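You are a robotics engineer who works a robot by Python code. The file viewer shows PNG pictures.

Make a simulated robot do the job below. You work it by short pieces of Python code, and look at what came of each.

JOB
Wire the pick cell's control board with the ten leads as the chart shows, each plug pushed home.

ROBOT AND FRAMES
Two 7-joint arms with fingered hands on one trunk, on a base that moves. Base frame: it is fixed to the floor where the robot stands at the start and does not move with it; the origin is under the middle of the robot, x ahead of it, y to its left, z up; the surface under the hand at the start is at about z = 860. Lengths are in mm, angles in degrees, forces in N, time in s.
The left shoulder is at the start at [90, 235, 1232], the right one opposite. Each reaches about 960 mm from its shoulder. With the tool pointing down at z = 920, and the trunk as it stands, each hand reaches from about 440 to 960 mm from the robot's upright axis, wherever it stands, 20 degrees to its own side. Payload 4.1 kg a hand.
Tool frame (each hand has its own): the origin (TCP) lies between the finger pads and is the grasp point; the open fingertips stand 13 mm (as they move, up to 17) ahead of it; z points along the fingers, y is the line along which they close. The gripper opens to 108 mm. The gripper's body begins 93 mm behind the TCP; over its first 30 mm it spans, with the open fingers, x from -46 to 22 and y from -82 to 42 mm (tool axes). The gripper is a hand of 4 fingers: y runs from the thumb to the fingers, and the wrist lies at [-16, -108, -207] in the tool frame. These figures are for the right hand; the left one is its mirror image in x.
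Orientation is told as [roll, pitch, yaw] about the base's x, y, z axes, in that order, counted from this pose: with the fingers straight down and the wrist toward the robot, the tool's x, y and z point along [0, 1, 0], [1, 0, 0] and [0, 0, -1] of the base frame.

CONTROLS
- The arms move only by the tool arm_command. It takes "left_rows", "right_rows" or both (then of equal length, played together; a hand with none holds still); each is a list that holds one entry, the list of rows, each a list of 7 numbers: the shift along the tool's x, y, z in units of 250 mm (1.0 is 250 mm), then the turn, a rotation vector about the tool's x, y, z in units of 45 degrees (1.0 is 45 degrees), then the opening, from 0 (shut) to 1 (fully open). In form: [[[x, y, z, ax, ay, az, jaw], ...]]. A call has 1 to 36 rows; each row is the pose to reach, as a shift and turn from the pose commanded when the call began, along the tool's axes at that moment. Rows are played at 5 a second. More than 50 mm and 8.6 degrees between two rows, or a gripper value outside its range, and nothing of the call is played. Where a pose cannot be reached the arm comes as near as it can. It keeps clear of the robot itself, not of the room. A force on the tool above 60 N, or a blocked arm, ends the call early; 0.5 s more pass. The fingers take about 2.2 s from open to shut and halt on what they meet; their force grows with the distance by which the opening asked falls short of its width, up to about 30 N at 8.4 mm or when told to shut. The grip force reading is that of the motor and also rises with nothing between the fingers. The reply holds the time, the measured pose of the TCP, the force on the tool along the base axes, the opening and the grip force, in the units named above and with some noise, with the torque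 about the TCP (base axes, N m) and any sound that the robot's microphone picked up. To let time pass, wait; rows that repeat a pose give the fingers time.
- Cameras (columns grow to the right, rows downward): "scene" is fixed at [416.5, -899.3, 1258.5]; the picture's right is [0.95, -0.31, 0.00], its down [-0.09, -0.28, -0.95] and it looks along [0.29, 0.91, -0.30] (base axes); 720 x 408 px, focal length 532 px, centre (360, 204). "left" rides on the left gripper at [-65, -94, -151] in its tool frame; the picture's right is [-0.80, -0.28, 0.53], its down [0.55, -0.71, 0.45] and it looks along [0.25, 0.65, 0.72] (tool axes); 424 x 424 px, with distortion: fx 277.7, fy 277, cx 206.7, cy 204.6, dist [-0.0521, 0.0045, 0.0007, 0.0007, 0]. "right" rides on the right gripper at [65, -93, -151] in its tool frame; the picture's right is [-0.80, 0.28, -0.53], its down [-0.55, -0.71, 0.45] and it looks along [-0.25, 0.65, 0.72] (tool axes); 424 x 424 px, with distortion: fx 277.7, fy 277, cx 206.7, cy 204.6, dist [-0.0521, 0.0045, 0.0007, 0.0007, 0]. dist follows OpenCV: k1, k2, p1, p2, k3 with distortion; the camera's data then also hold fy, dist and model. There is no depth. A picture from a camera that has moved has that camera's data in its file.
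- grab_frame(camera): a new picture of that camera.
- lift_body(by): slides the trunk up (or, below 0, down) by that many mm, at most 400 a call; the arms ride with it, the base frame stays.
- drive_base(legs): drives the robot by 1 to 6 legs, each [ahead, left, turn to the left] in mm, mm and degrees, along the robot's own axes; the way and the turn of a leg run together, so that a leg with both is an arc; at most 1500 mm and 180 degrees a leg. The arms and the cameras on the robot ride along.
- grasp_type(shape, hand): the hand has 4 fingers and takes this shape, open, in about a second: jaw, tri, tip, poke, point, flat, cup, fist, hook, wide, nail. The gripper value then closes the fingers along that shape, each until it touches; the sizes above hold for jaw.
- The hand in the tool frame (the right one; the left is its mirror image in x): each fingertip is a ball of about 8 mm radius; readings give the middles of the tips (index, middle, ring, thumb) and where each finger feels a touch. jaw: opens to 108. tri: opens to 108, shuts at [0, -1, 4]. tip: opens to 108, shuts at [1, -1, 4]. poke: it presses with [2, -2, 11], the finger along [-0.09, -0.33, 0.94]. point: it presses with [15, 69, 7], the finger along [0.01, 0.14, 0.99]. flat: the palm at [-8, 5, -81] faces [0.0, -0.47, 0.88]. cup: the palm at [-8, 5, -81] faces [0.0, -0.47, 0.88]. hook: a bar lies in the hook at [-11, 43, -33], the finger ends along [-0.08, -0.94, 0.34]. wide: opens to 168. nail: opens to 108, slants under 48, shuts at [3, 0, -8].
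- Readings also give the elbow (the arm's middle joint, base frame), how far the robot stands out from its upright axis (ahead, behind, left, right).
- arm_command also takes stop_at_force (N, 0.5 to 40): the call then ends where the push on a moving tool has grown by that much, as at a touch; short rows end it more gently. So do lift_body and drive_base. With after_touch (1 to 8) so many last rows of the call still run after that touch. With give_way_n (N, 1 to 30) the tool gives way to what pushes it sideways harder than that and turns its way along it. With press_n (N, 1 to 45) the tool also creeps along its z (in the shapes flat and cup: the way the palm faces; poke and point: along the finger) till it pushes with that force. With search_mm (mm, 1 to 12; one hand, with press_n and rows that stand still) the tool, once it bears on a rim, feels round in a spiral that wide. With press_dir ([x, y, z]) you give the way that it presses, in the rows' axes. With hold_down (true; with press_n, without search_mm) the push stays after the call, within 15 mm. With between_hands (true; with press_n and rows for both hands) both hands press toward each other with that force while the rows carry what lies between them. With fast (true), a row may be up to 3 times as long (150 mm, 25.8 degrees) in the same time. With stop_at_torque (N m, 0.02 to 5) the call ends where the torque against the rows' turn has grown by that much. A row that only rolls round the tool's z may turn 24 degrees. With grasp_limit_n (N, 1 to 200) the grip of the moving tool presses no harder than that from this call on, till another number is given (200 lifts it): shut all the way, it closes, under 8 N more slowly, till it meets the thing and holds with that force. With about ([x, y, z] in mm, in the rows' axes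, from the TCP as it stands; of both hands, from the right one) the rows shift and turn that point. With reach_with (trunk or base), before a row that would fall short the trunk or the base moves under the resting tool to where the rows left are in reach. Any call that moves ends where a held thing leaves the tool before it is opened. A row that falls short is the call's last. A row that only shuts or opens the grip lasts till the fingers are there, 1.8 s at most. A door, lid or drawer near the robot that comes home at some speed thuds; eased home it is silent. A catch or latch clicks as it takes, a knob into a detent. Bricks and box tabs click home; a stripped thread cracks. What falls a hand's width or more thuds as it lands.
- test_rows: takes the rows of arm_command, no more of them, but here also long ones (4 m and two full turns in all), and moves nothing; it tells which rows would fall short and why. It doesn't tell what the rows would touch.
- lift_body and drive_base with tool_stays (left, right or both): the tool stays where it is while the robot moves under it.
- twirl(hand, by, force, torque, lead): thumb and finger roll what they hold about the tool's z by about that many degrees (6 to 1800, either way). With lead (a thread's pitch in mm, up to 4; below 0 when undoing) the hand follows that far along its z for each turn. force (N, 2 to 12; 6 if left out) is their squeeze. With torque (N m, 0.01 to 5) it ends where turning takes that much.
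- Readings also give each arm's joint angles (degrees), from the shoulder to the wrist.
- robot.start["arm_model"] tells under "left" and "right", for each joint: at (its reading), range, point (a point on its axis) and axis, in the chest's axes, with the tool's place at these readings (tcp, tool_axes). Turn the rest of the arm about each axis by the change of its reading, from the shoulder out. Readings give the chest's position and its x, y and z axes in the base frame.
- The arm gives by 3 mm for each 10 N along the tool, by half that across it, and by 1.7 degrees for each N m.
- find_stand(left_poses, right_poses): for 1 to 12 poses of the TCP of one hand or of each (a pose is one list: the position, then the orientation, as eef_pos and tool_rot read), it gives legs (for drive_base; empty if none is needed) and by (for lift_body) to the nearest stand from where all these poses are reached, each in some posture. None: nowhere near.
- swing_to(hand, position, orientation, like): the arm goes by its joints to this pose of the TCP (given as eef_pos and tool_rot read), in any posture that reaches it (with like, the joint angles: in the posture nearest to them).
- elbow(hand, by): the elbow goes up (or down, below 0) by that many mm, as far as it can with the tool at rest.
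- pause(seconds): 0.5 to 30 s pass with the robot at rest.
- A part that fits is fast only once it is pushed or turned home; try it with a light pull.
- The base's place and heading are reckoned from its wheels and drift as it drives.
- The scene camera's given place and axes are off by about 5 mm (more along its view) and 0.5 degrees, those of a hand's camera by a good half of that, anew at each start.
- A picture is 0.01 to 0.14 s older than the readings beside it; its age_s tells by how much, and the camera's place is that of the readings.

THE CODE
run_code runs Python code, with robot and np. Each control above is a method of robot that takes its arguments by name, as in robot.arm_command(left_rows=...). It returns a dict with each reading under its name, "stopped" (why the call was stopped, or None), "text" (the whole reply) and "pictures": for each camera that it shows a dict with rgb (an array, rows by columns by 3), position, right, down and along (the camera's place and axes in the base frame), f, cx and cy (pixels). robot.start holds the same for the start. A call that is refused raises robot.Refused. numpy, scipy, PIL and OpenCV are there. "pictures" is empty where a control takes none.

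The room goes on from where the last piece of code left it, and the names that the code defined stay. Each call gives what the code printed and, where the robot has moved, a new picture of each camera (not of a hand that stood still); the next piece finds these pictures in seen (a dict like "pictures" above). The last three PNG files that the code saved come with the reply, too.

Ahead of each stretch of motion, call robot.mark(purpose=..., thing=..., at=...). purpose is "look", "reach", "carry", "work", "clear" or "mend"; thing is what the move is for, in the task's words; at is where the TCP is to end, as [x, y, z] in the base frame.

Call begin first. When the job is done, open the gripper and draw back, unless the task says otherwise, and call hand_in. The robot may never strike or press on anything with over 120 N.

Request:
begin()

```text
The code runs in /workdir/runs/start0.
t: 0.0
left_eef_pos: [584.5, 216.6, 1152.2]
left_tool_rot: [-0.1, 0.1, 0.0]
left_ft_force: [0.4, -0.8, -0.7]
left_torque: [-0.05, 0.0, 0.03]
left_opening: 107.6
left_finger_force: 0.0
left_shape: jaw
left_fingertips: [[-9.6, 60.8, 4.1], [9.7, 60.6, 4.0], [28.2, 61.8, 0.0], [6.9, -60.6, 2.3]]
left_joint angles: [70.1, 69.4, -47.0, 133.4, 66.7, -92.8, 75.7]
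left_elbow: [337.2, 531.1, 1253.5]
right_eef_pos: [613.0, -276.4, 1130.6]
right_tool_rot: [0.0, 0.1, 0.0]
right_ft_force: [-0.4, 0.8, 0.3]
right_torque: [-0.01, 0.0, 0.02]
right_opening: 107.7
right_finger_force: 0.1
right_shape: jaw
right_fingertips: [[9.4, 60.8, 3.8], [-10.1, 62.1, 4.0], [-28.3, 62.2, 0.1], [-7.2, -60.9, 2.3]]
right_joint angles: [60.2, 69.1, -30.0, 106.7, -112.9, 89.8, -137.1]
right_elbow: [315.8, -542.3, 1218.2]
trunk travel left (down, up): [-725.0, 215.0]
robot x, y, heading: [1.9, -0.1, -0.0]
stands out: [694.0, 289.0, 603.0, 626.0]
chest position: [4.5, -1.3, 1217.1]
chest axes: [[1.0, 0.0, -0.004], [0.0, 1.0, 0.0002], [0.004, -0.0002, 1.0]]
at 0 s; pictures: scene, right, left
```

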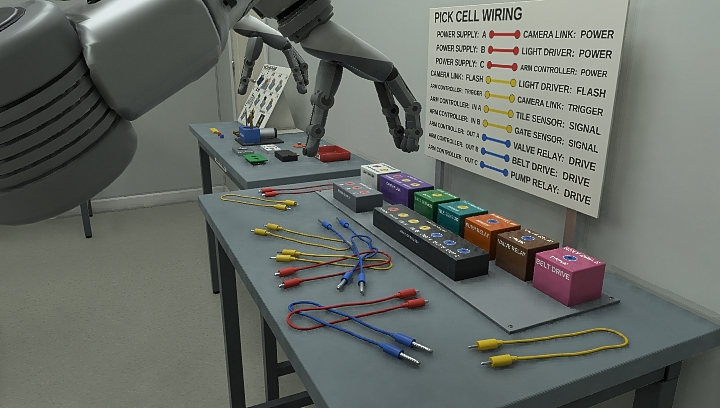

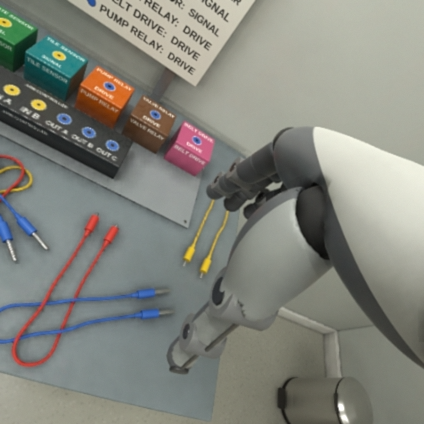

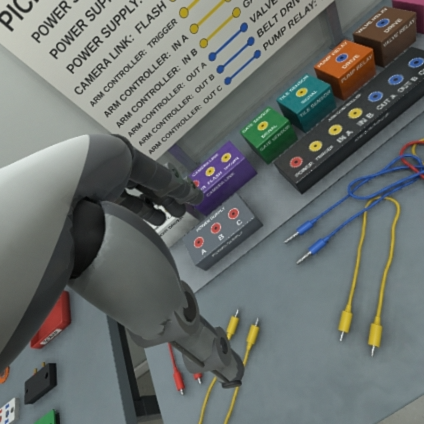

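```python
from PIL import Image
import cv2, os, json
S=robot.start
print(S.keys())
print(S['arm_model'])
for k,p in S['pictures'].items():
    print(k,{a:(b if a!='rgb' else b.shape) for a,b in p.items()})
    im=Image.fromarray(p['rgb']); im=im.resize((im.width*3,im.height*3),Image.LANCZOS); im.save(f'{k}0.png')
print(os.getcwd(), os.listdir('.'))
print([a for a in dir(robot) if not a.startswith('_')])
```

```text
dict_keys(['stopped', 'text', 't', 'left_eef_pos', 'left_tool_rot', 'left_ft_force', 'left_torque', 'left_opening', 'left_finger_force', 'left_shape', 'left_fingertips', 'left_joint angles', 'left_elbow', 'right_eef_pos', 'right_tool_rot', 'right_ft_force', 'right_torque', 'right_opening', 'right_finger_force', 'right_shape', 'right_fingertips', 'right_joint angles', 'right_elbow', 'trunk travel left (down, up)', 'robot x, y, heading', 'stands out', 'chest position', 'chest axes', 'pictures', 'arm_model'])
{'left': {'at': [70.07, 69.39, -46.98, 133.44, 66.68, -92.84, 75.68], 'range': [[-66.0, 170.0], [-23.0, 147.0], [-147.0, 147.0], [2.0, 144.0], [-164.0, 164.0], [-115.0, 115.0], [-172.0, 172.0]], 'point': [[65.1, 165.9, 0.5], [85.5, 235.3, 14.3], [151.7, 329.1, 18.4], [330.5, 530.3, 37.4], [378.0, 434.7, 64.7], [465.5, 233.6, 145.6], [498.9, 233.6, 101.9]], 'axis': [[0.0012, -0.9554, -0.2953], [0.3372, -0.2776, 0.8996], [-0.5761, -0.8166, -0.0361], [0.2614, -0.1422, -0.9547], [-0.1662, 0.9677, -0.1897], [-0.7697, -0.2476, -0.5885], [-0.6075, 0.0002, 0.7944]], 'slides': [False, False, False, False, False, False, False], 'tcp': [575.2, 217.3, -60.6], 'tool_axes': [[0.0, 1.0, -0.0002], [1.0, 0.0, 0.0071], [0.0071, -0.0002, -1.0]]}, 'right': {'at': [60.23, 69.08, -29.98, 106.68, -112.86, 89.79, -137.05], 'range': [[-66.0, 170.0], [-23.0, 147.0], [-147.0, 147.0],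 [2.0, 144.0], [-164.0, 164.0], [-115.0, 115.0], [-172.0, 172.0]], 'point': [[65.1, -165.4, 0.6], [84.0, -235.7, 11.2], [145.5, -332.5, 4.5], [313.4, -543.7, 3.0], [398.2, -493.0, 51.9], [493.8, -292.3, 124.1], [527.2, -292.3, 80.4]], 'axis': [[-0.0012, -0.9553, 0.2957], [-0.4932, -0.2567, -0.8312], [0.5359, -0.8423, -0.0579], [-0.3471, -0.2823, 0.8944], [0.5834, 0.6817, 0.4415], [-0.5418, 0.7316, -0.4137], [0.6072, 0.0004, -0.7946]], 'slides': [False, False, False, False, False, False, False], 'tcp': [603.5, -276.0, -82.2], 'tool_axes': [[-0.0006, 1.0, 0.0], [1.0, 0.0006, 0.0067], [0.0067, 0.0, -1.0]]}}
scene {'position': array([ 416.5, -899.3, 1258.5]), 'right': array([ 0.951 , -0.3092,  0.    ]), 'down': array([-0.0926, -0.2848, -0.9541]), 'along': array([ 0.295 ,  0.9074, -0.2994]), 'f': 532.3, 'cx': 360.0, 'cy': 204.0, 'age_s': 0.112, 'rgb': (408, 720, 3)}
right {'position': array([ 518.5, -210.5, 1281.2]), 'right': array([ 0.2842, -0.7971,  0.5329]), 'down': array([-0.7061, -0.5499, -0.446 ]), 'along': array([ 0.6485, -0.2495, -0.7192]), 'f': 277.7, 'cx': 206.7, 'cy': 204.6, 'fy': 277.0, 'dist': array([-0.0521,  0.0045,  0.0007,  0.0007,  0.    ]), 'model': 'radial', 'age_s': 0.089, 'rgb': (424, 424, 3)}
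left {'position': array([ 489.5,  150. , 1303.6]), 'right': array([-0.2817, -0.798 , -0.5327]), 'down': array([-0.7068,  0.5481, -0.4472]), 'along': array([ 0.6488,  0.2505, -0.7185]), 'f': 277.7, 'cx': 206.7, 'cy': 204.6, 'fy': 277.0, 'dist': array([-0.0521,  0.0045,  0.0007,  0.0007,  0.    ]), 'model': 'radial', 'age_s': 0.081, 'rgb': (424, 424, 3)}
/workdir/runs/start0 ['now.json', '.link', 'left0.png', '.new', '.mark', '.shown', 'right0.png', 'scene0.png', 'printed.txt', 'pics']
['Refused', 'start']
at 0 s; pictures: right0.png, left0.png
```

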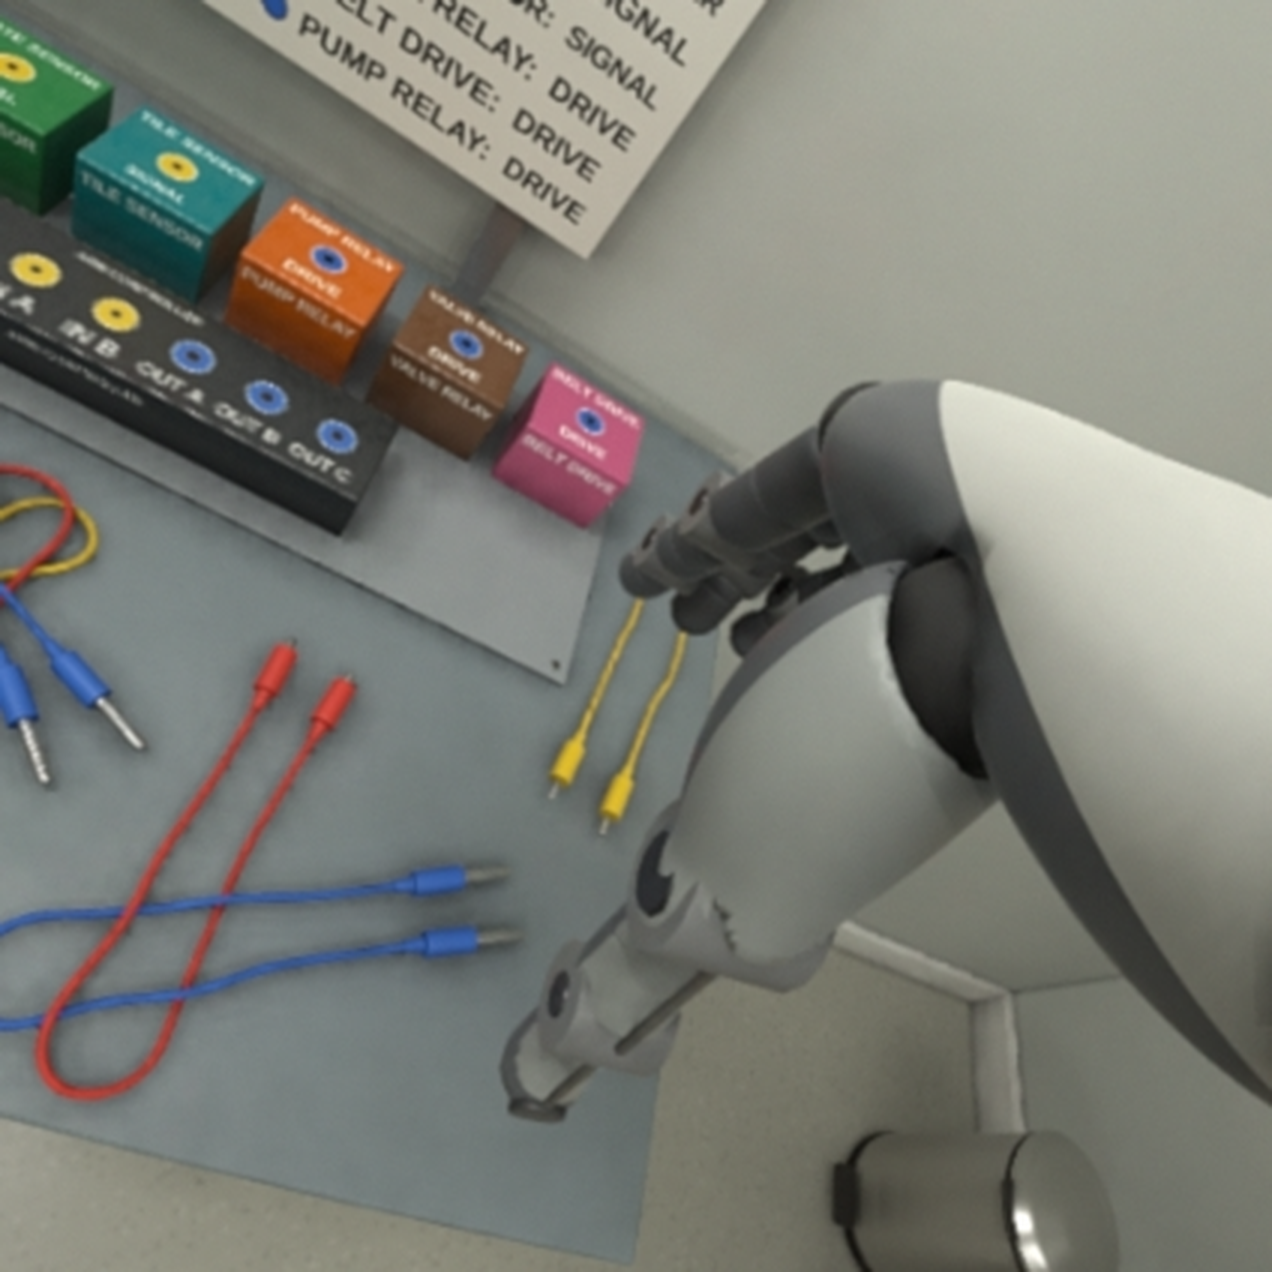

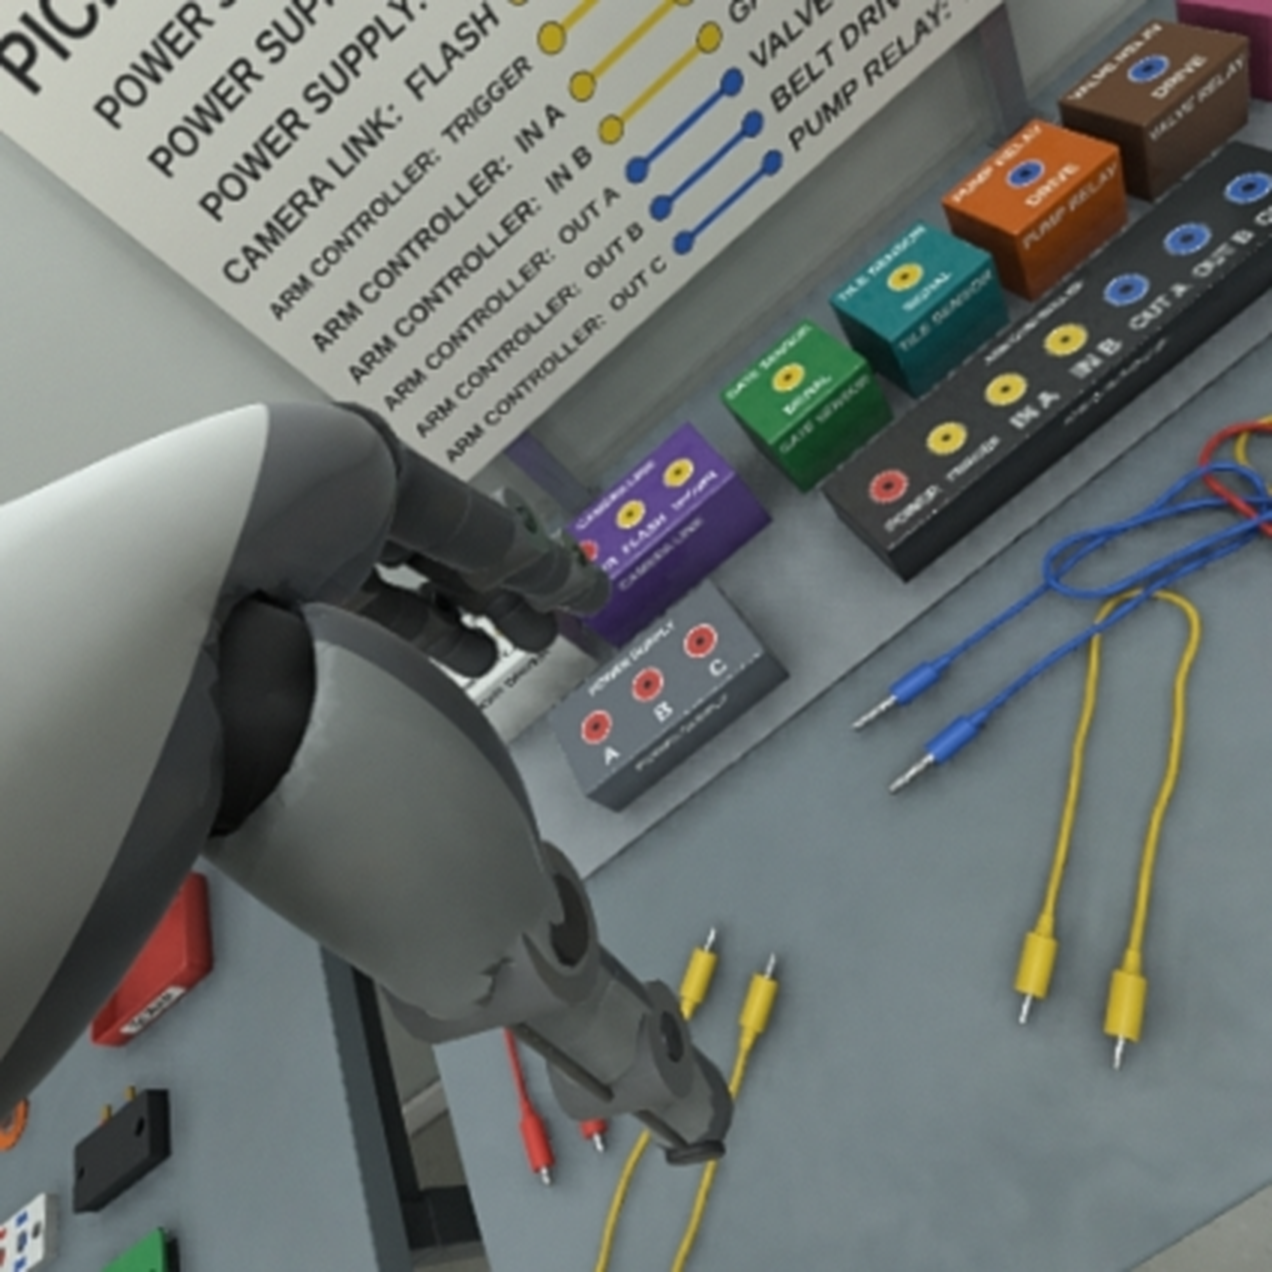

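View /workdir/runs/start0/scene0.png

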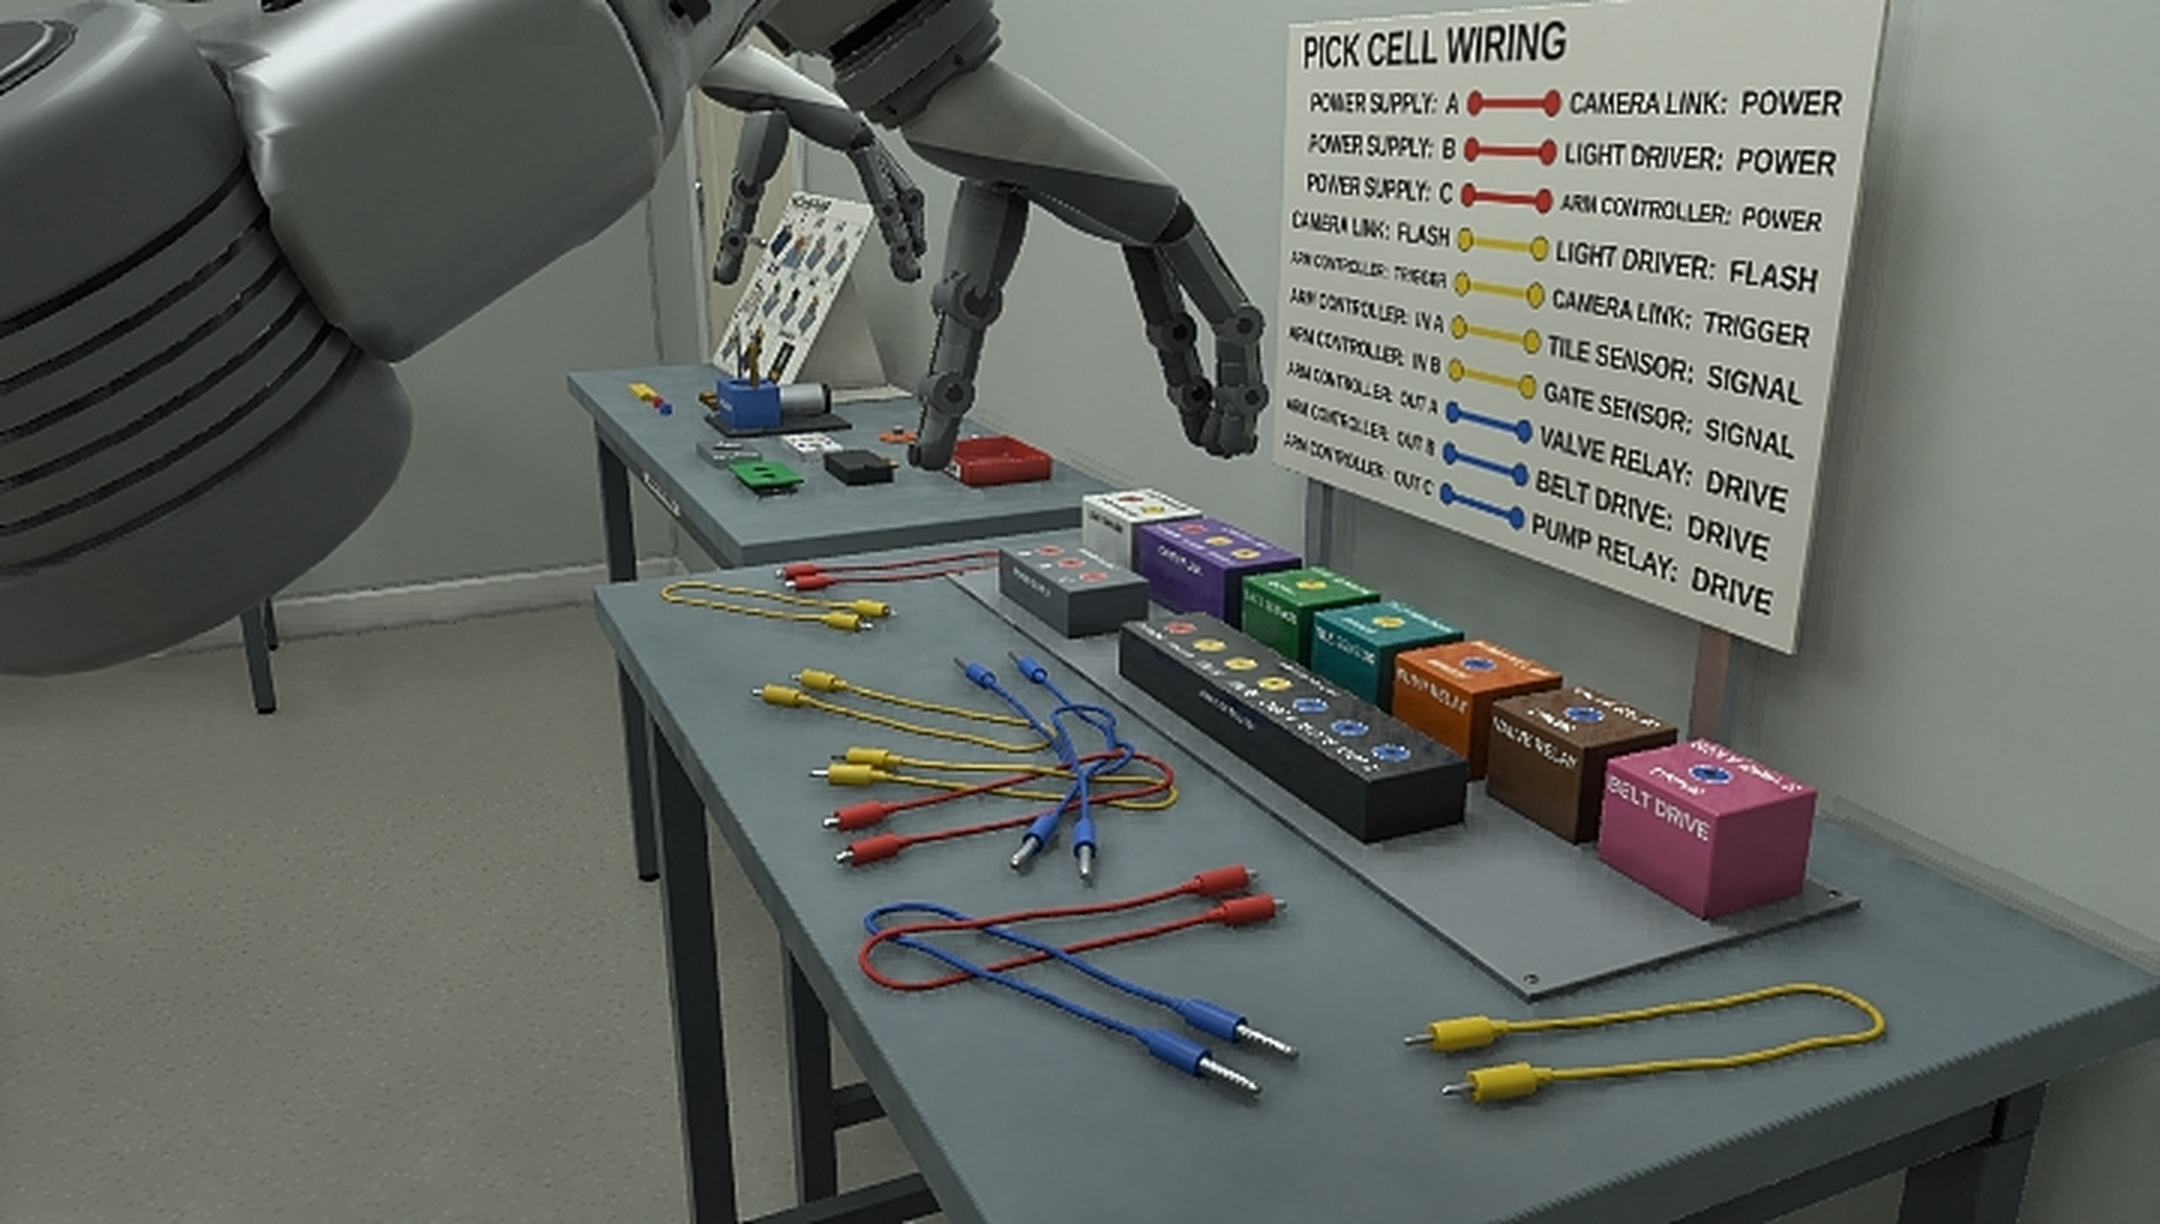

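```python
import time
from scipy.spatial.transform import Rotation as Rot
from scipy.optimize import least_squares
np.set_printoptions(precision=1,suppress=True,linewidth=160)
def grab(cam,n=4):
    acc=[];ps=[]
    for i in range(n):
        r=robot.grab_frame(camera=cam); p=r['pictures'][cam]; acc.append(p['rgb'].astype(float)); ps.append(p)
    q=dict(ps[-1]); q['rgb']=np.clip(np.mean(acc,0)+0.5,0,255).astype(np.uint8)
    for k in ['position','right','down','along']: q[k]=np.mean([p[k] for p in ps],0)
    return q
def Kof(p):
    K=np.array([[p['f'],0,p['cx']],[0,p.get('fy',p['f']),p['cy']],[0,0,1.]]); d=np.array(p.get('dist',np.zeros(5)),float)
    return K,d
def Rof(p): return np.array([p['right'],p['down'],p['along']])
def proj(p,X):
    X=np.atleast_2d(np.array(X,float)); K,d=Kof(p); Xc=(X-p['position'])@Rof(p).T
    uv,_=cv2.projectPoints(Xc,np.zeros(3),np.zeros(3),K,d); return uv.reshape(-1,2)
def ray(p,uv):
    K,d=Kof(p); n=cv2.undistortPoints(np.array(uv,float).reshape(-1,1,2),K,d).reshape(-1,2)
    v=np.c_[n,np.ones(len(n))]@Rof(p); v/=np.linalg.norm(v,axis=1)[:,None]; return v
def onz(p,uv,z):
    v=ray(p,uv); t=(z-p['position'][2])/v[:,2]; return p['position']+v*t[:,None]
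def tri(obs):
    A=np.zeros((3,3));b=np.zeros(3)
    for p,uv in obs:
        v=ray(p,uv)[0]; M=np.eye(3)-np.outer(v,v); A+=M; b+=M@p['position']
    X=np.linalg.solve(A,b); return X,[proj(p,X)[0]-np.array(uv) for p,uv in obs]
def crop(p,box,s,name,grid=0,marks=None):
    x0,y0,x1,y1=box
    im=np.array(Image.fromarray(p['rgb'][y0:y1,x0:x1]).resize(((x1-x0)*s,(y1-y0)*s),Image.BICUBIC))
    if grid:
        for x in range((x0//grid+1)*grid,x1,grid):
            X=int((x-x0+0.5)*s); cv2.line(im,(X,0),(X,8),(255,255,0),1); cv2.putText(im,str(x),(X-12,20),0,0.4,(255,255,0),1)
        for y in range((y0//grid+1)*grid,y1,grid):
            Y=int((y-y0+0.5)*s); cv2.line(im,(0,Y),(8,Y),(255,255,0),1); cv2.putText(im,str(y),(10,Y+4),0,0.4,(255,255,0),1)
    if marks is not None:
        for m in marks:
            cv2.drawMarker(im,(int((m[0]-x0+0.5)*s),int((m[1]-y0+0.5)*s)),(0,255,0),cv2.MARKER_CROSS,9,1)
    Image.fromarray(im).save(name); return im
def ortho(p,xr,yr,z,s=2):
    xs=np.arange(xr[1],xr[0],-1/s); ys=np.arange(yr[1],yr[0],-1/s)
    X,Y=np.meshgrid(xs,ys,indexing='ij'); P=np.c_[X.ravel(),Y.ravel(),np.full(X.size,z)]
    Xc=(P-p['position'])@Rof(p).T; K,d=Kof(p)
    x=Xc[:,0]/Xc[:,2]; y=Xc[:,1]/Xc[:,2]; r2=x*x+y*y; k=1+d[0]*r2+d[1]*r2*r2
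    xd=x*k+2*d[2]*x*y+d[3]*(r2+2*x*x); yd=y*k+d[2]*(r2+2*y*y)+2*d[3]*x*y
    u=K[0,0]*xd+K[0,2]; v=K[1,1]*yd+K[1,2]; bad=(Xc[:,2]<=0)|(r2>2.5); u[bad]=-10
    im=cv2.remap(p['rgb'],u.reshape(X.shape).astype(np.float32),v.reshape(X.shape).astype(np.float32),cv2.INTER_CUBIC)
    return im
def orthogrid(im,xr,yr,s,g=50):
    im=im.copy()
    for x in range(int(np.ceil(xr[0]/g)*g),int(xr[1]),g):
        Y=int((xr[1]-x)*s); cv2.putText(im,str(x),(2,Y+4),0,0.45,(255,255,255),1)
        for y in range(int(np.ceil(yr[0]/g)*g),int(yr[1]),g):
            cv2.drawMarker(im,(int((yr[1]-y)*s),Y),(255,255,255),cv2.MARKER_CROSS,7,1)
    for y in range(int(np.ceil(yr[0]/g)*g),int(yr[1]),g):
        cv2.putText(im,str(y),(int((yr[1]-y)*s)-15,12),0,0.45,(255,255,255),1)
    return im
t0=time.time()
P0={c:grab(c,6) for c in ['scene','left','right']}
print(time.time()-t0)
for c in P0:
    im=ortho(P0[c],(380,950),(-520,520),866,1.8); Image.fromarray(orthogrid(im,(380,950),(-520,520),1.8)).save(f'o_{c}.png')
```

```text
10.33276891708374
at 0 s; pictures: o_scene.png, o_left.png, o_right.png
```

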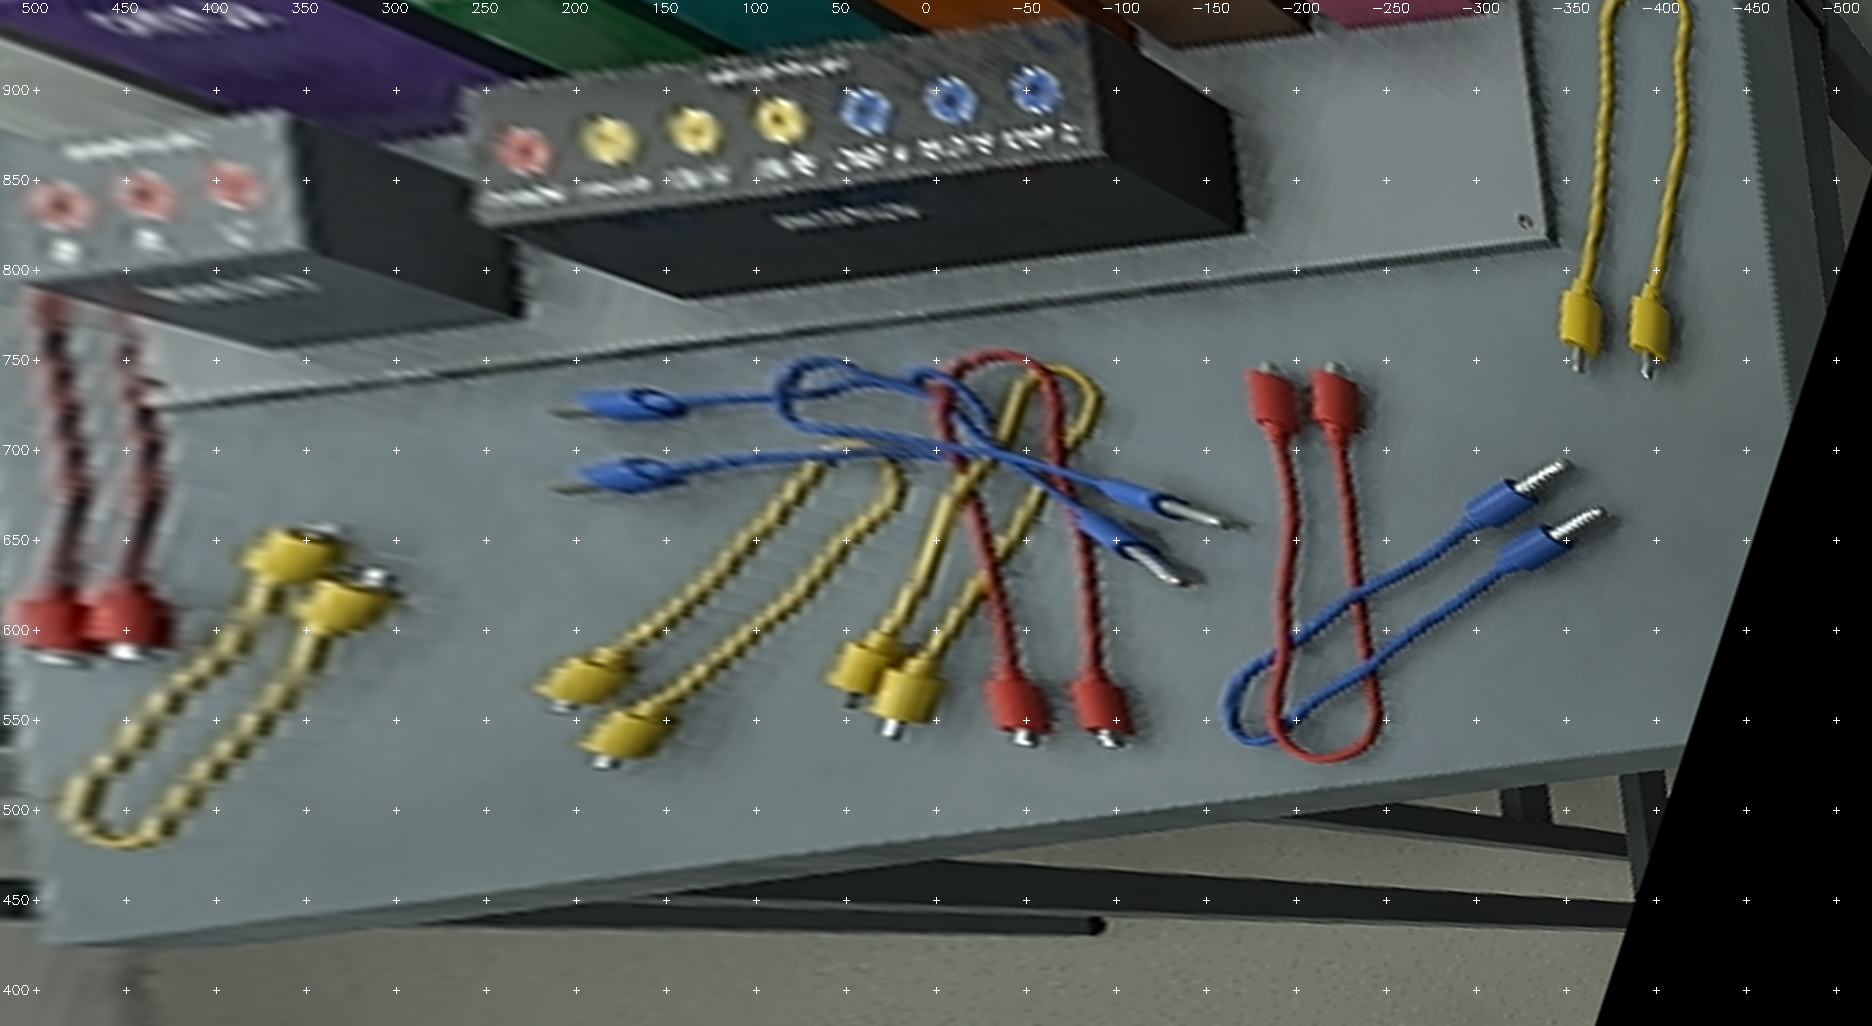

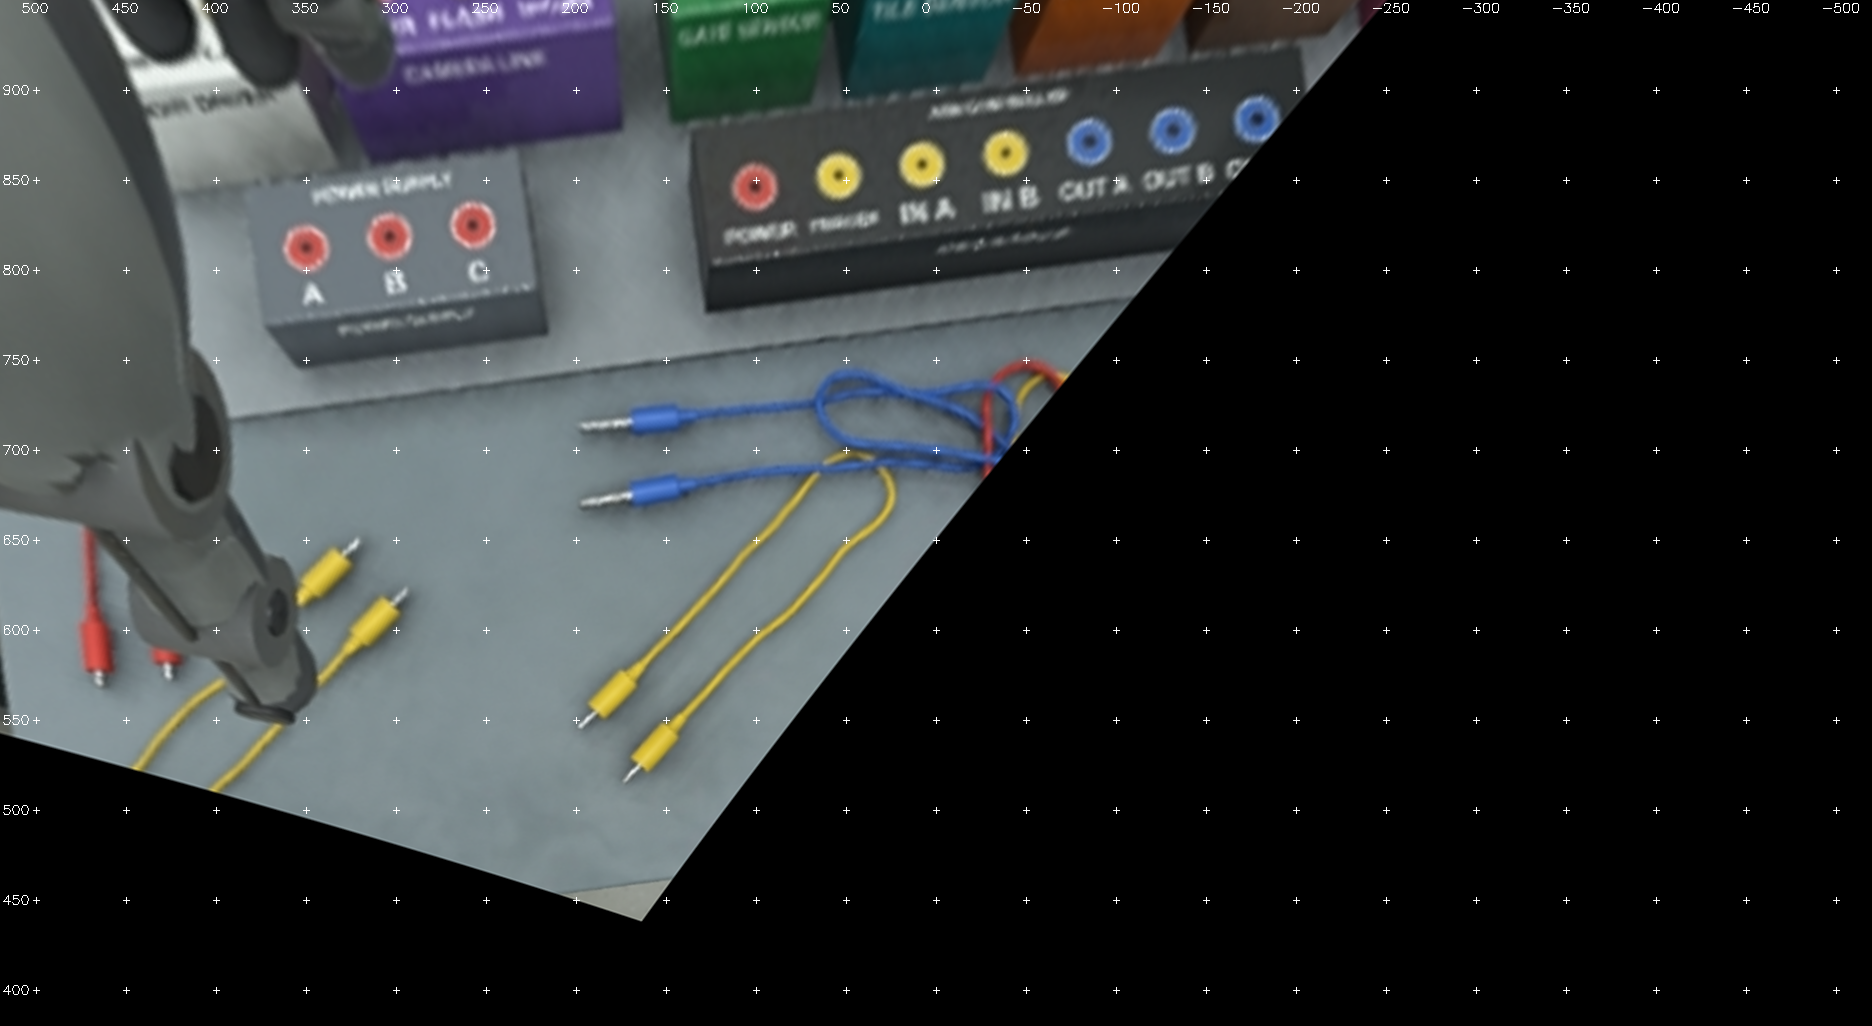

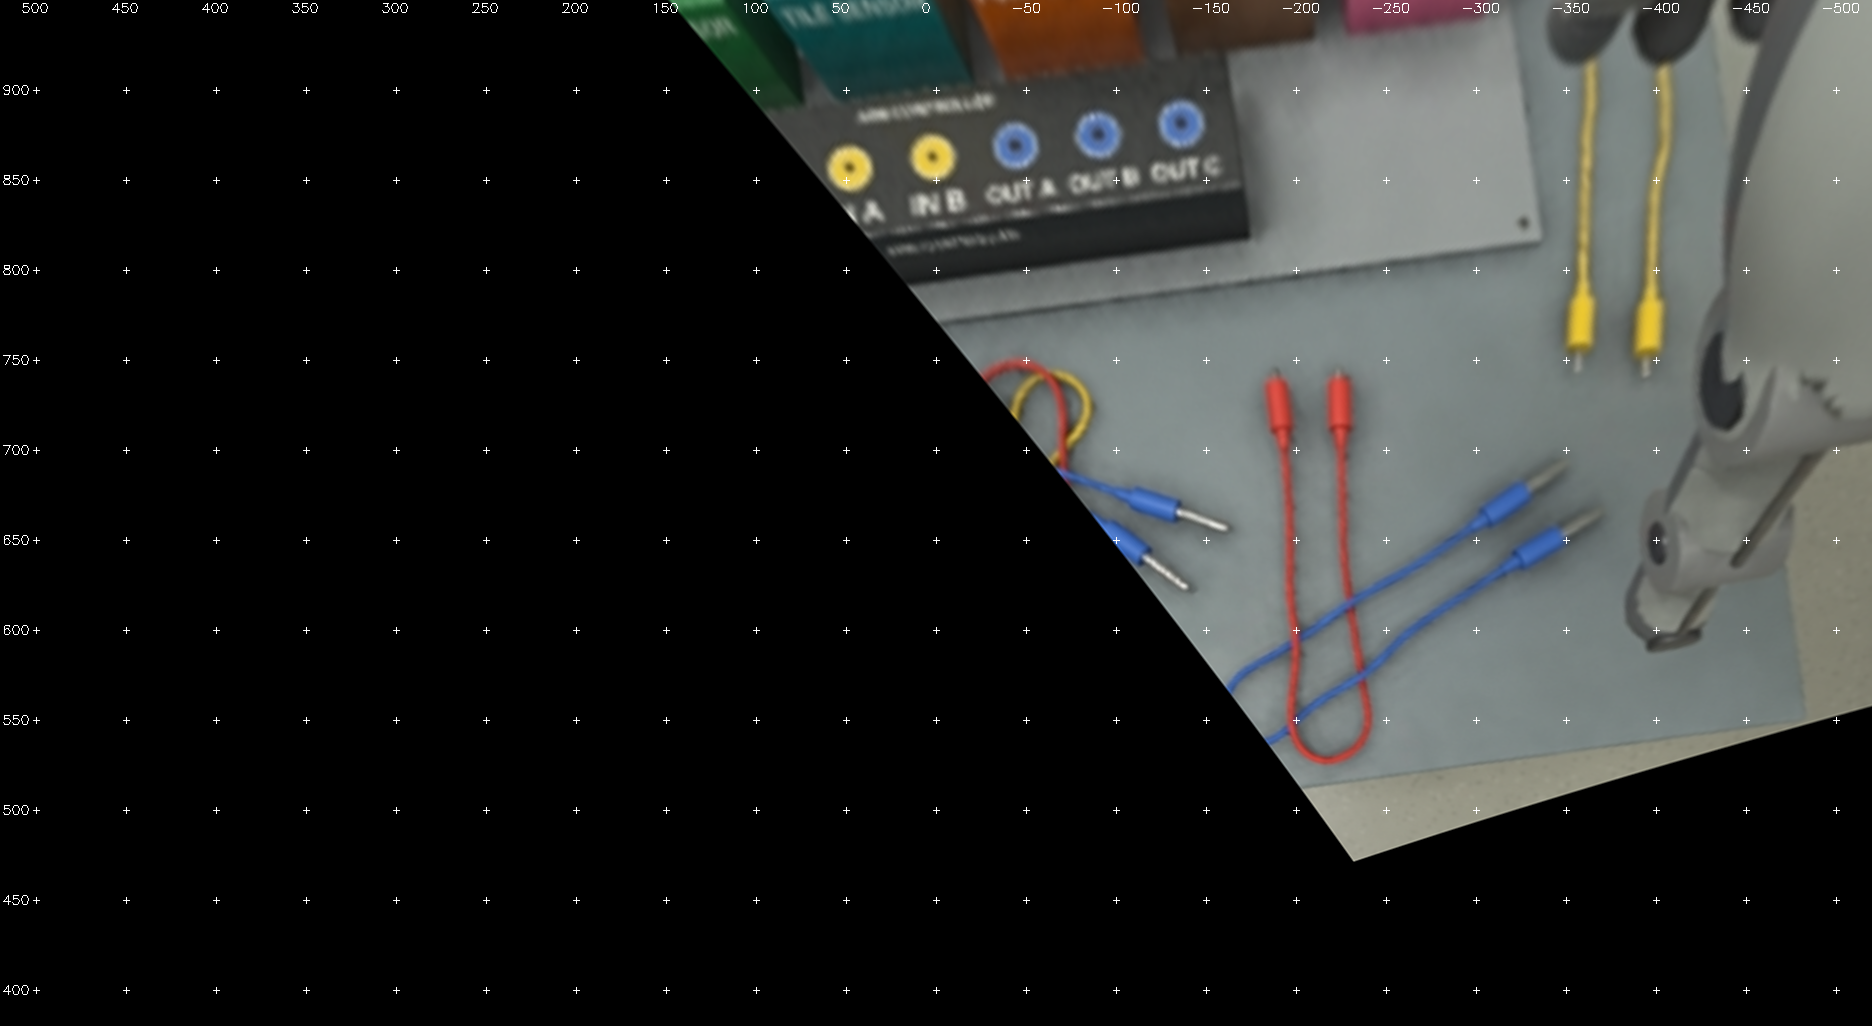

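```python
crop(P0['scene'],(325,155,615,300),7,'a.png',grid=10)
crop(P0['left'],(140,0,424,280),5,'b.png',grid=10)
crop(P0['right'],(0,0,230,240),6,'c.png',grid=10);
```

```text
at 0 s; pictures: b.png, c.png
```

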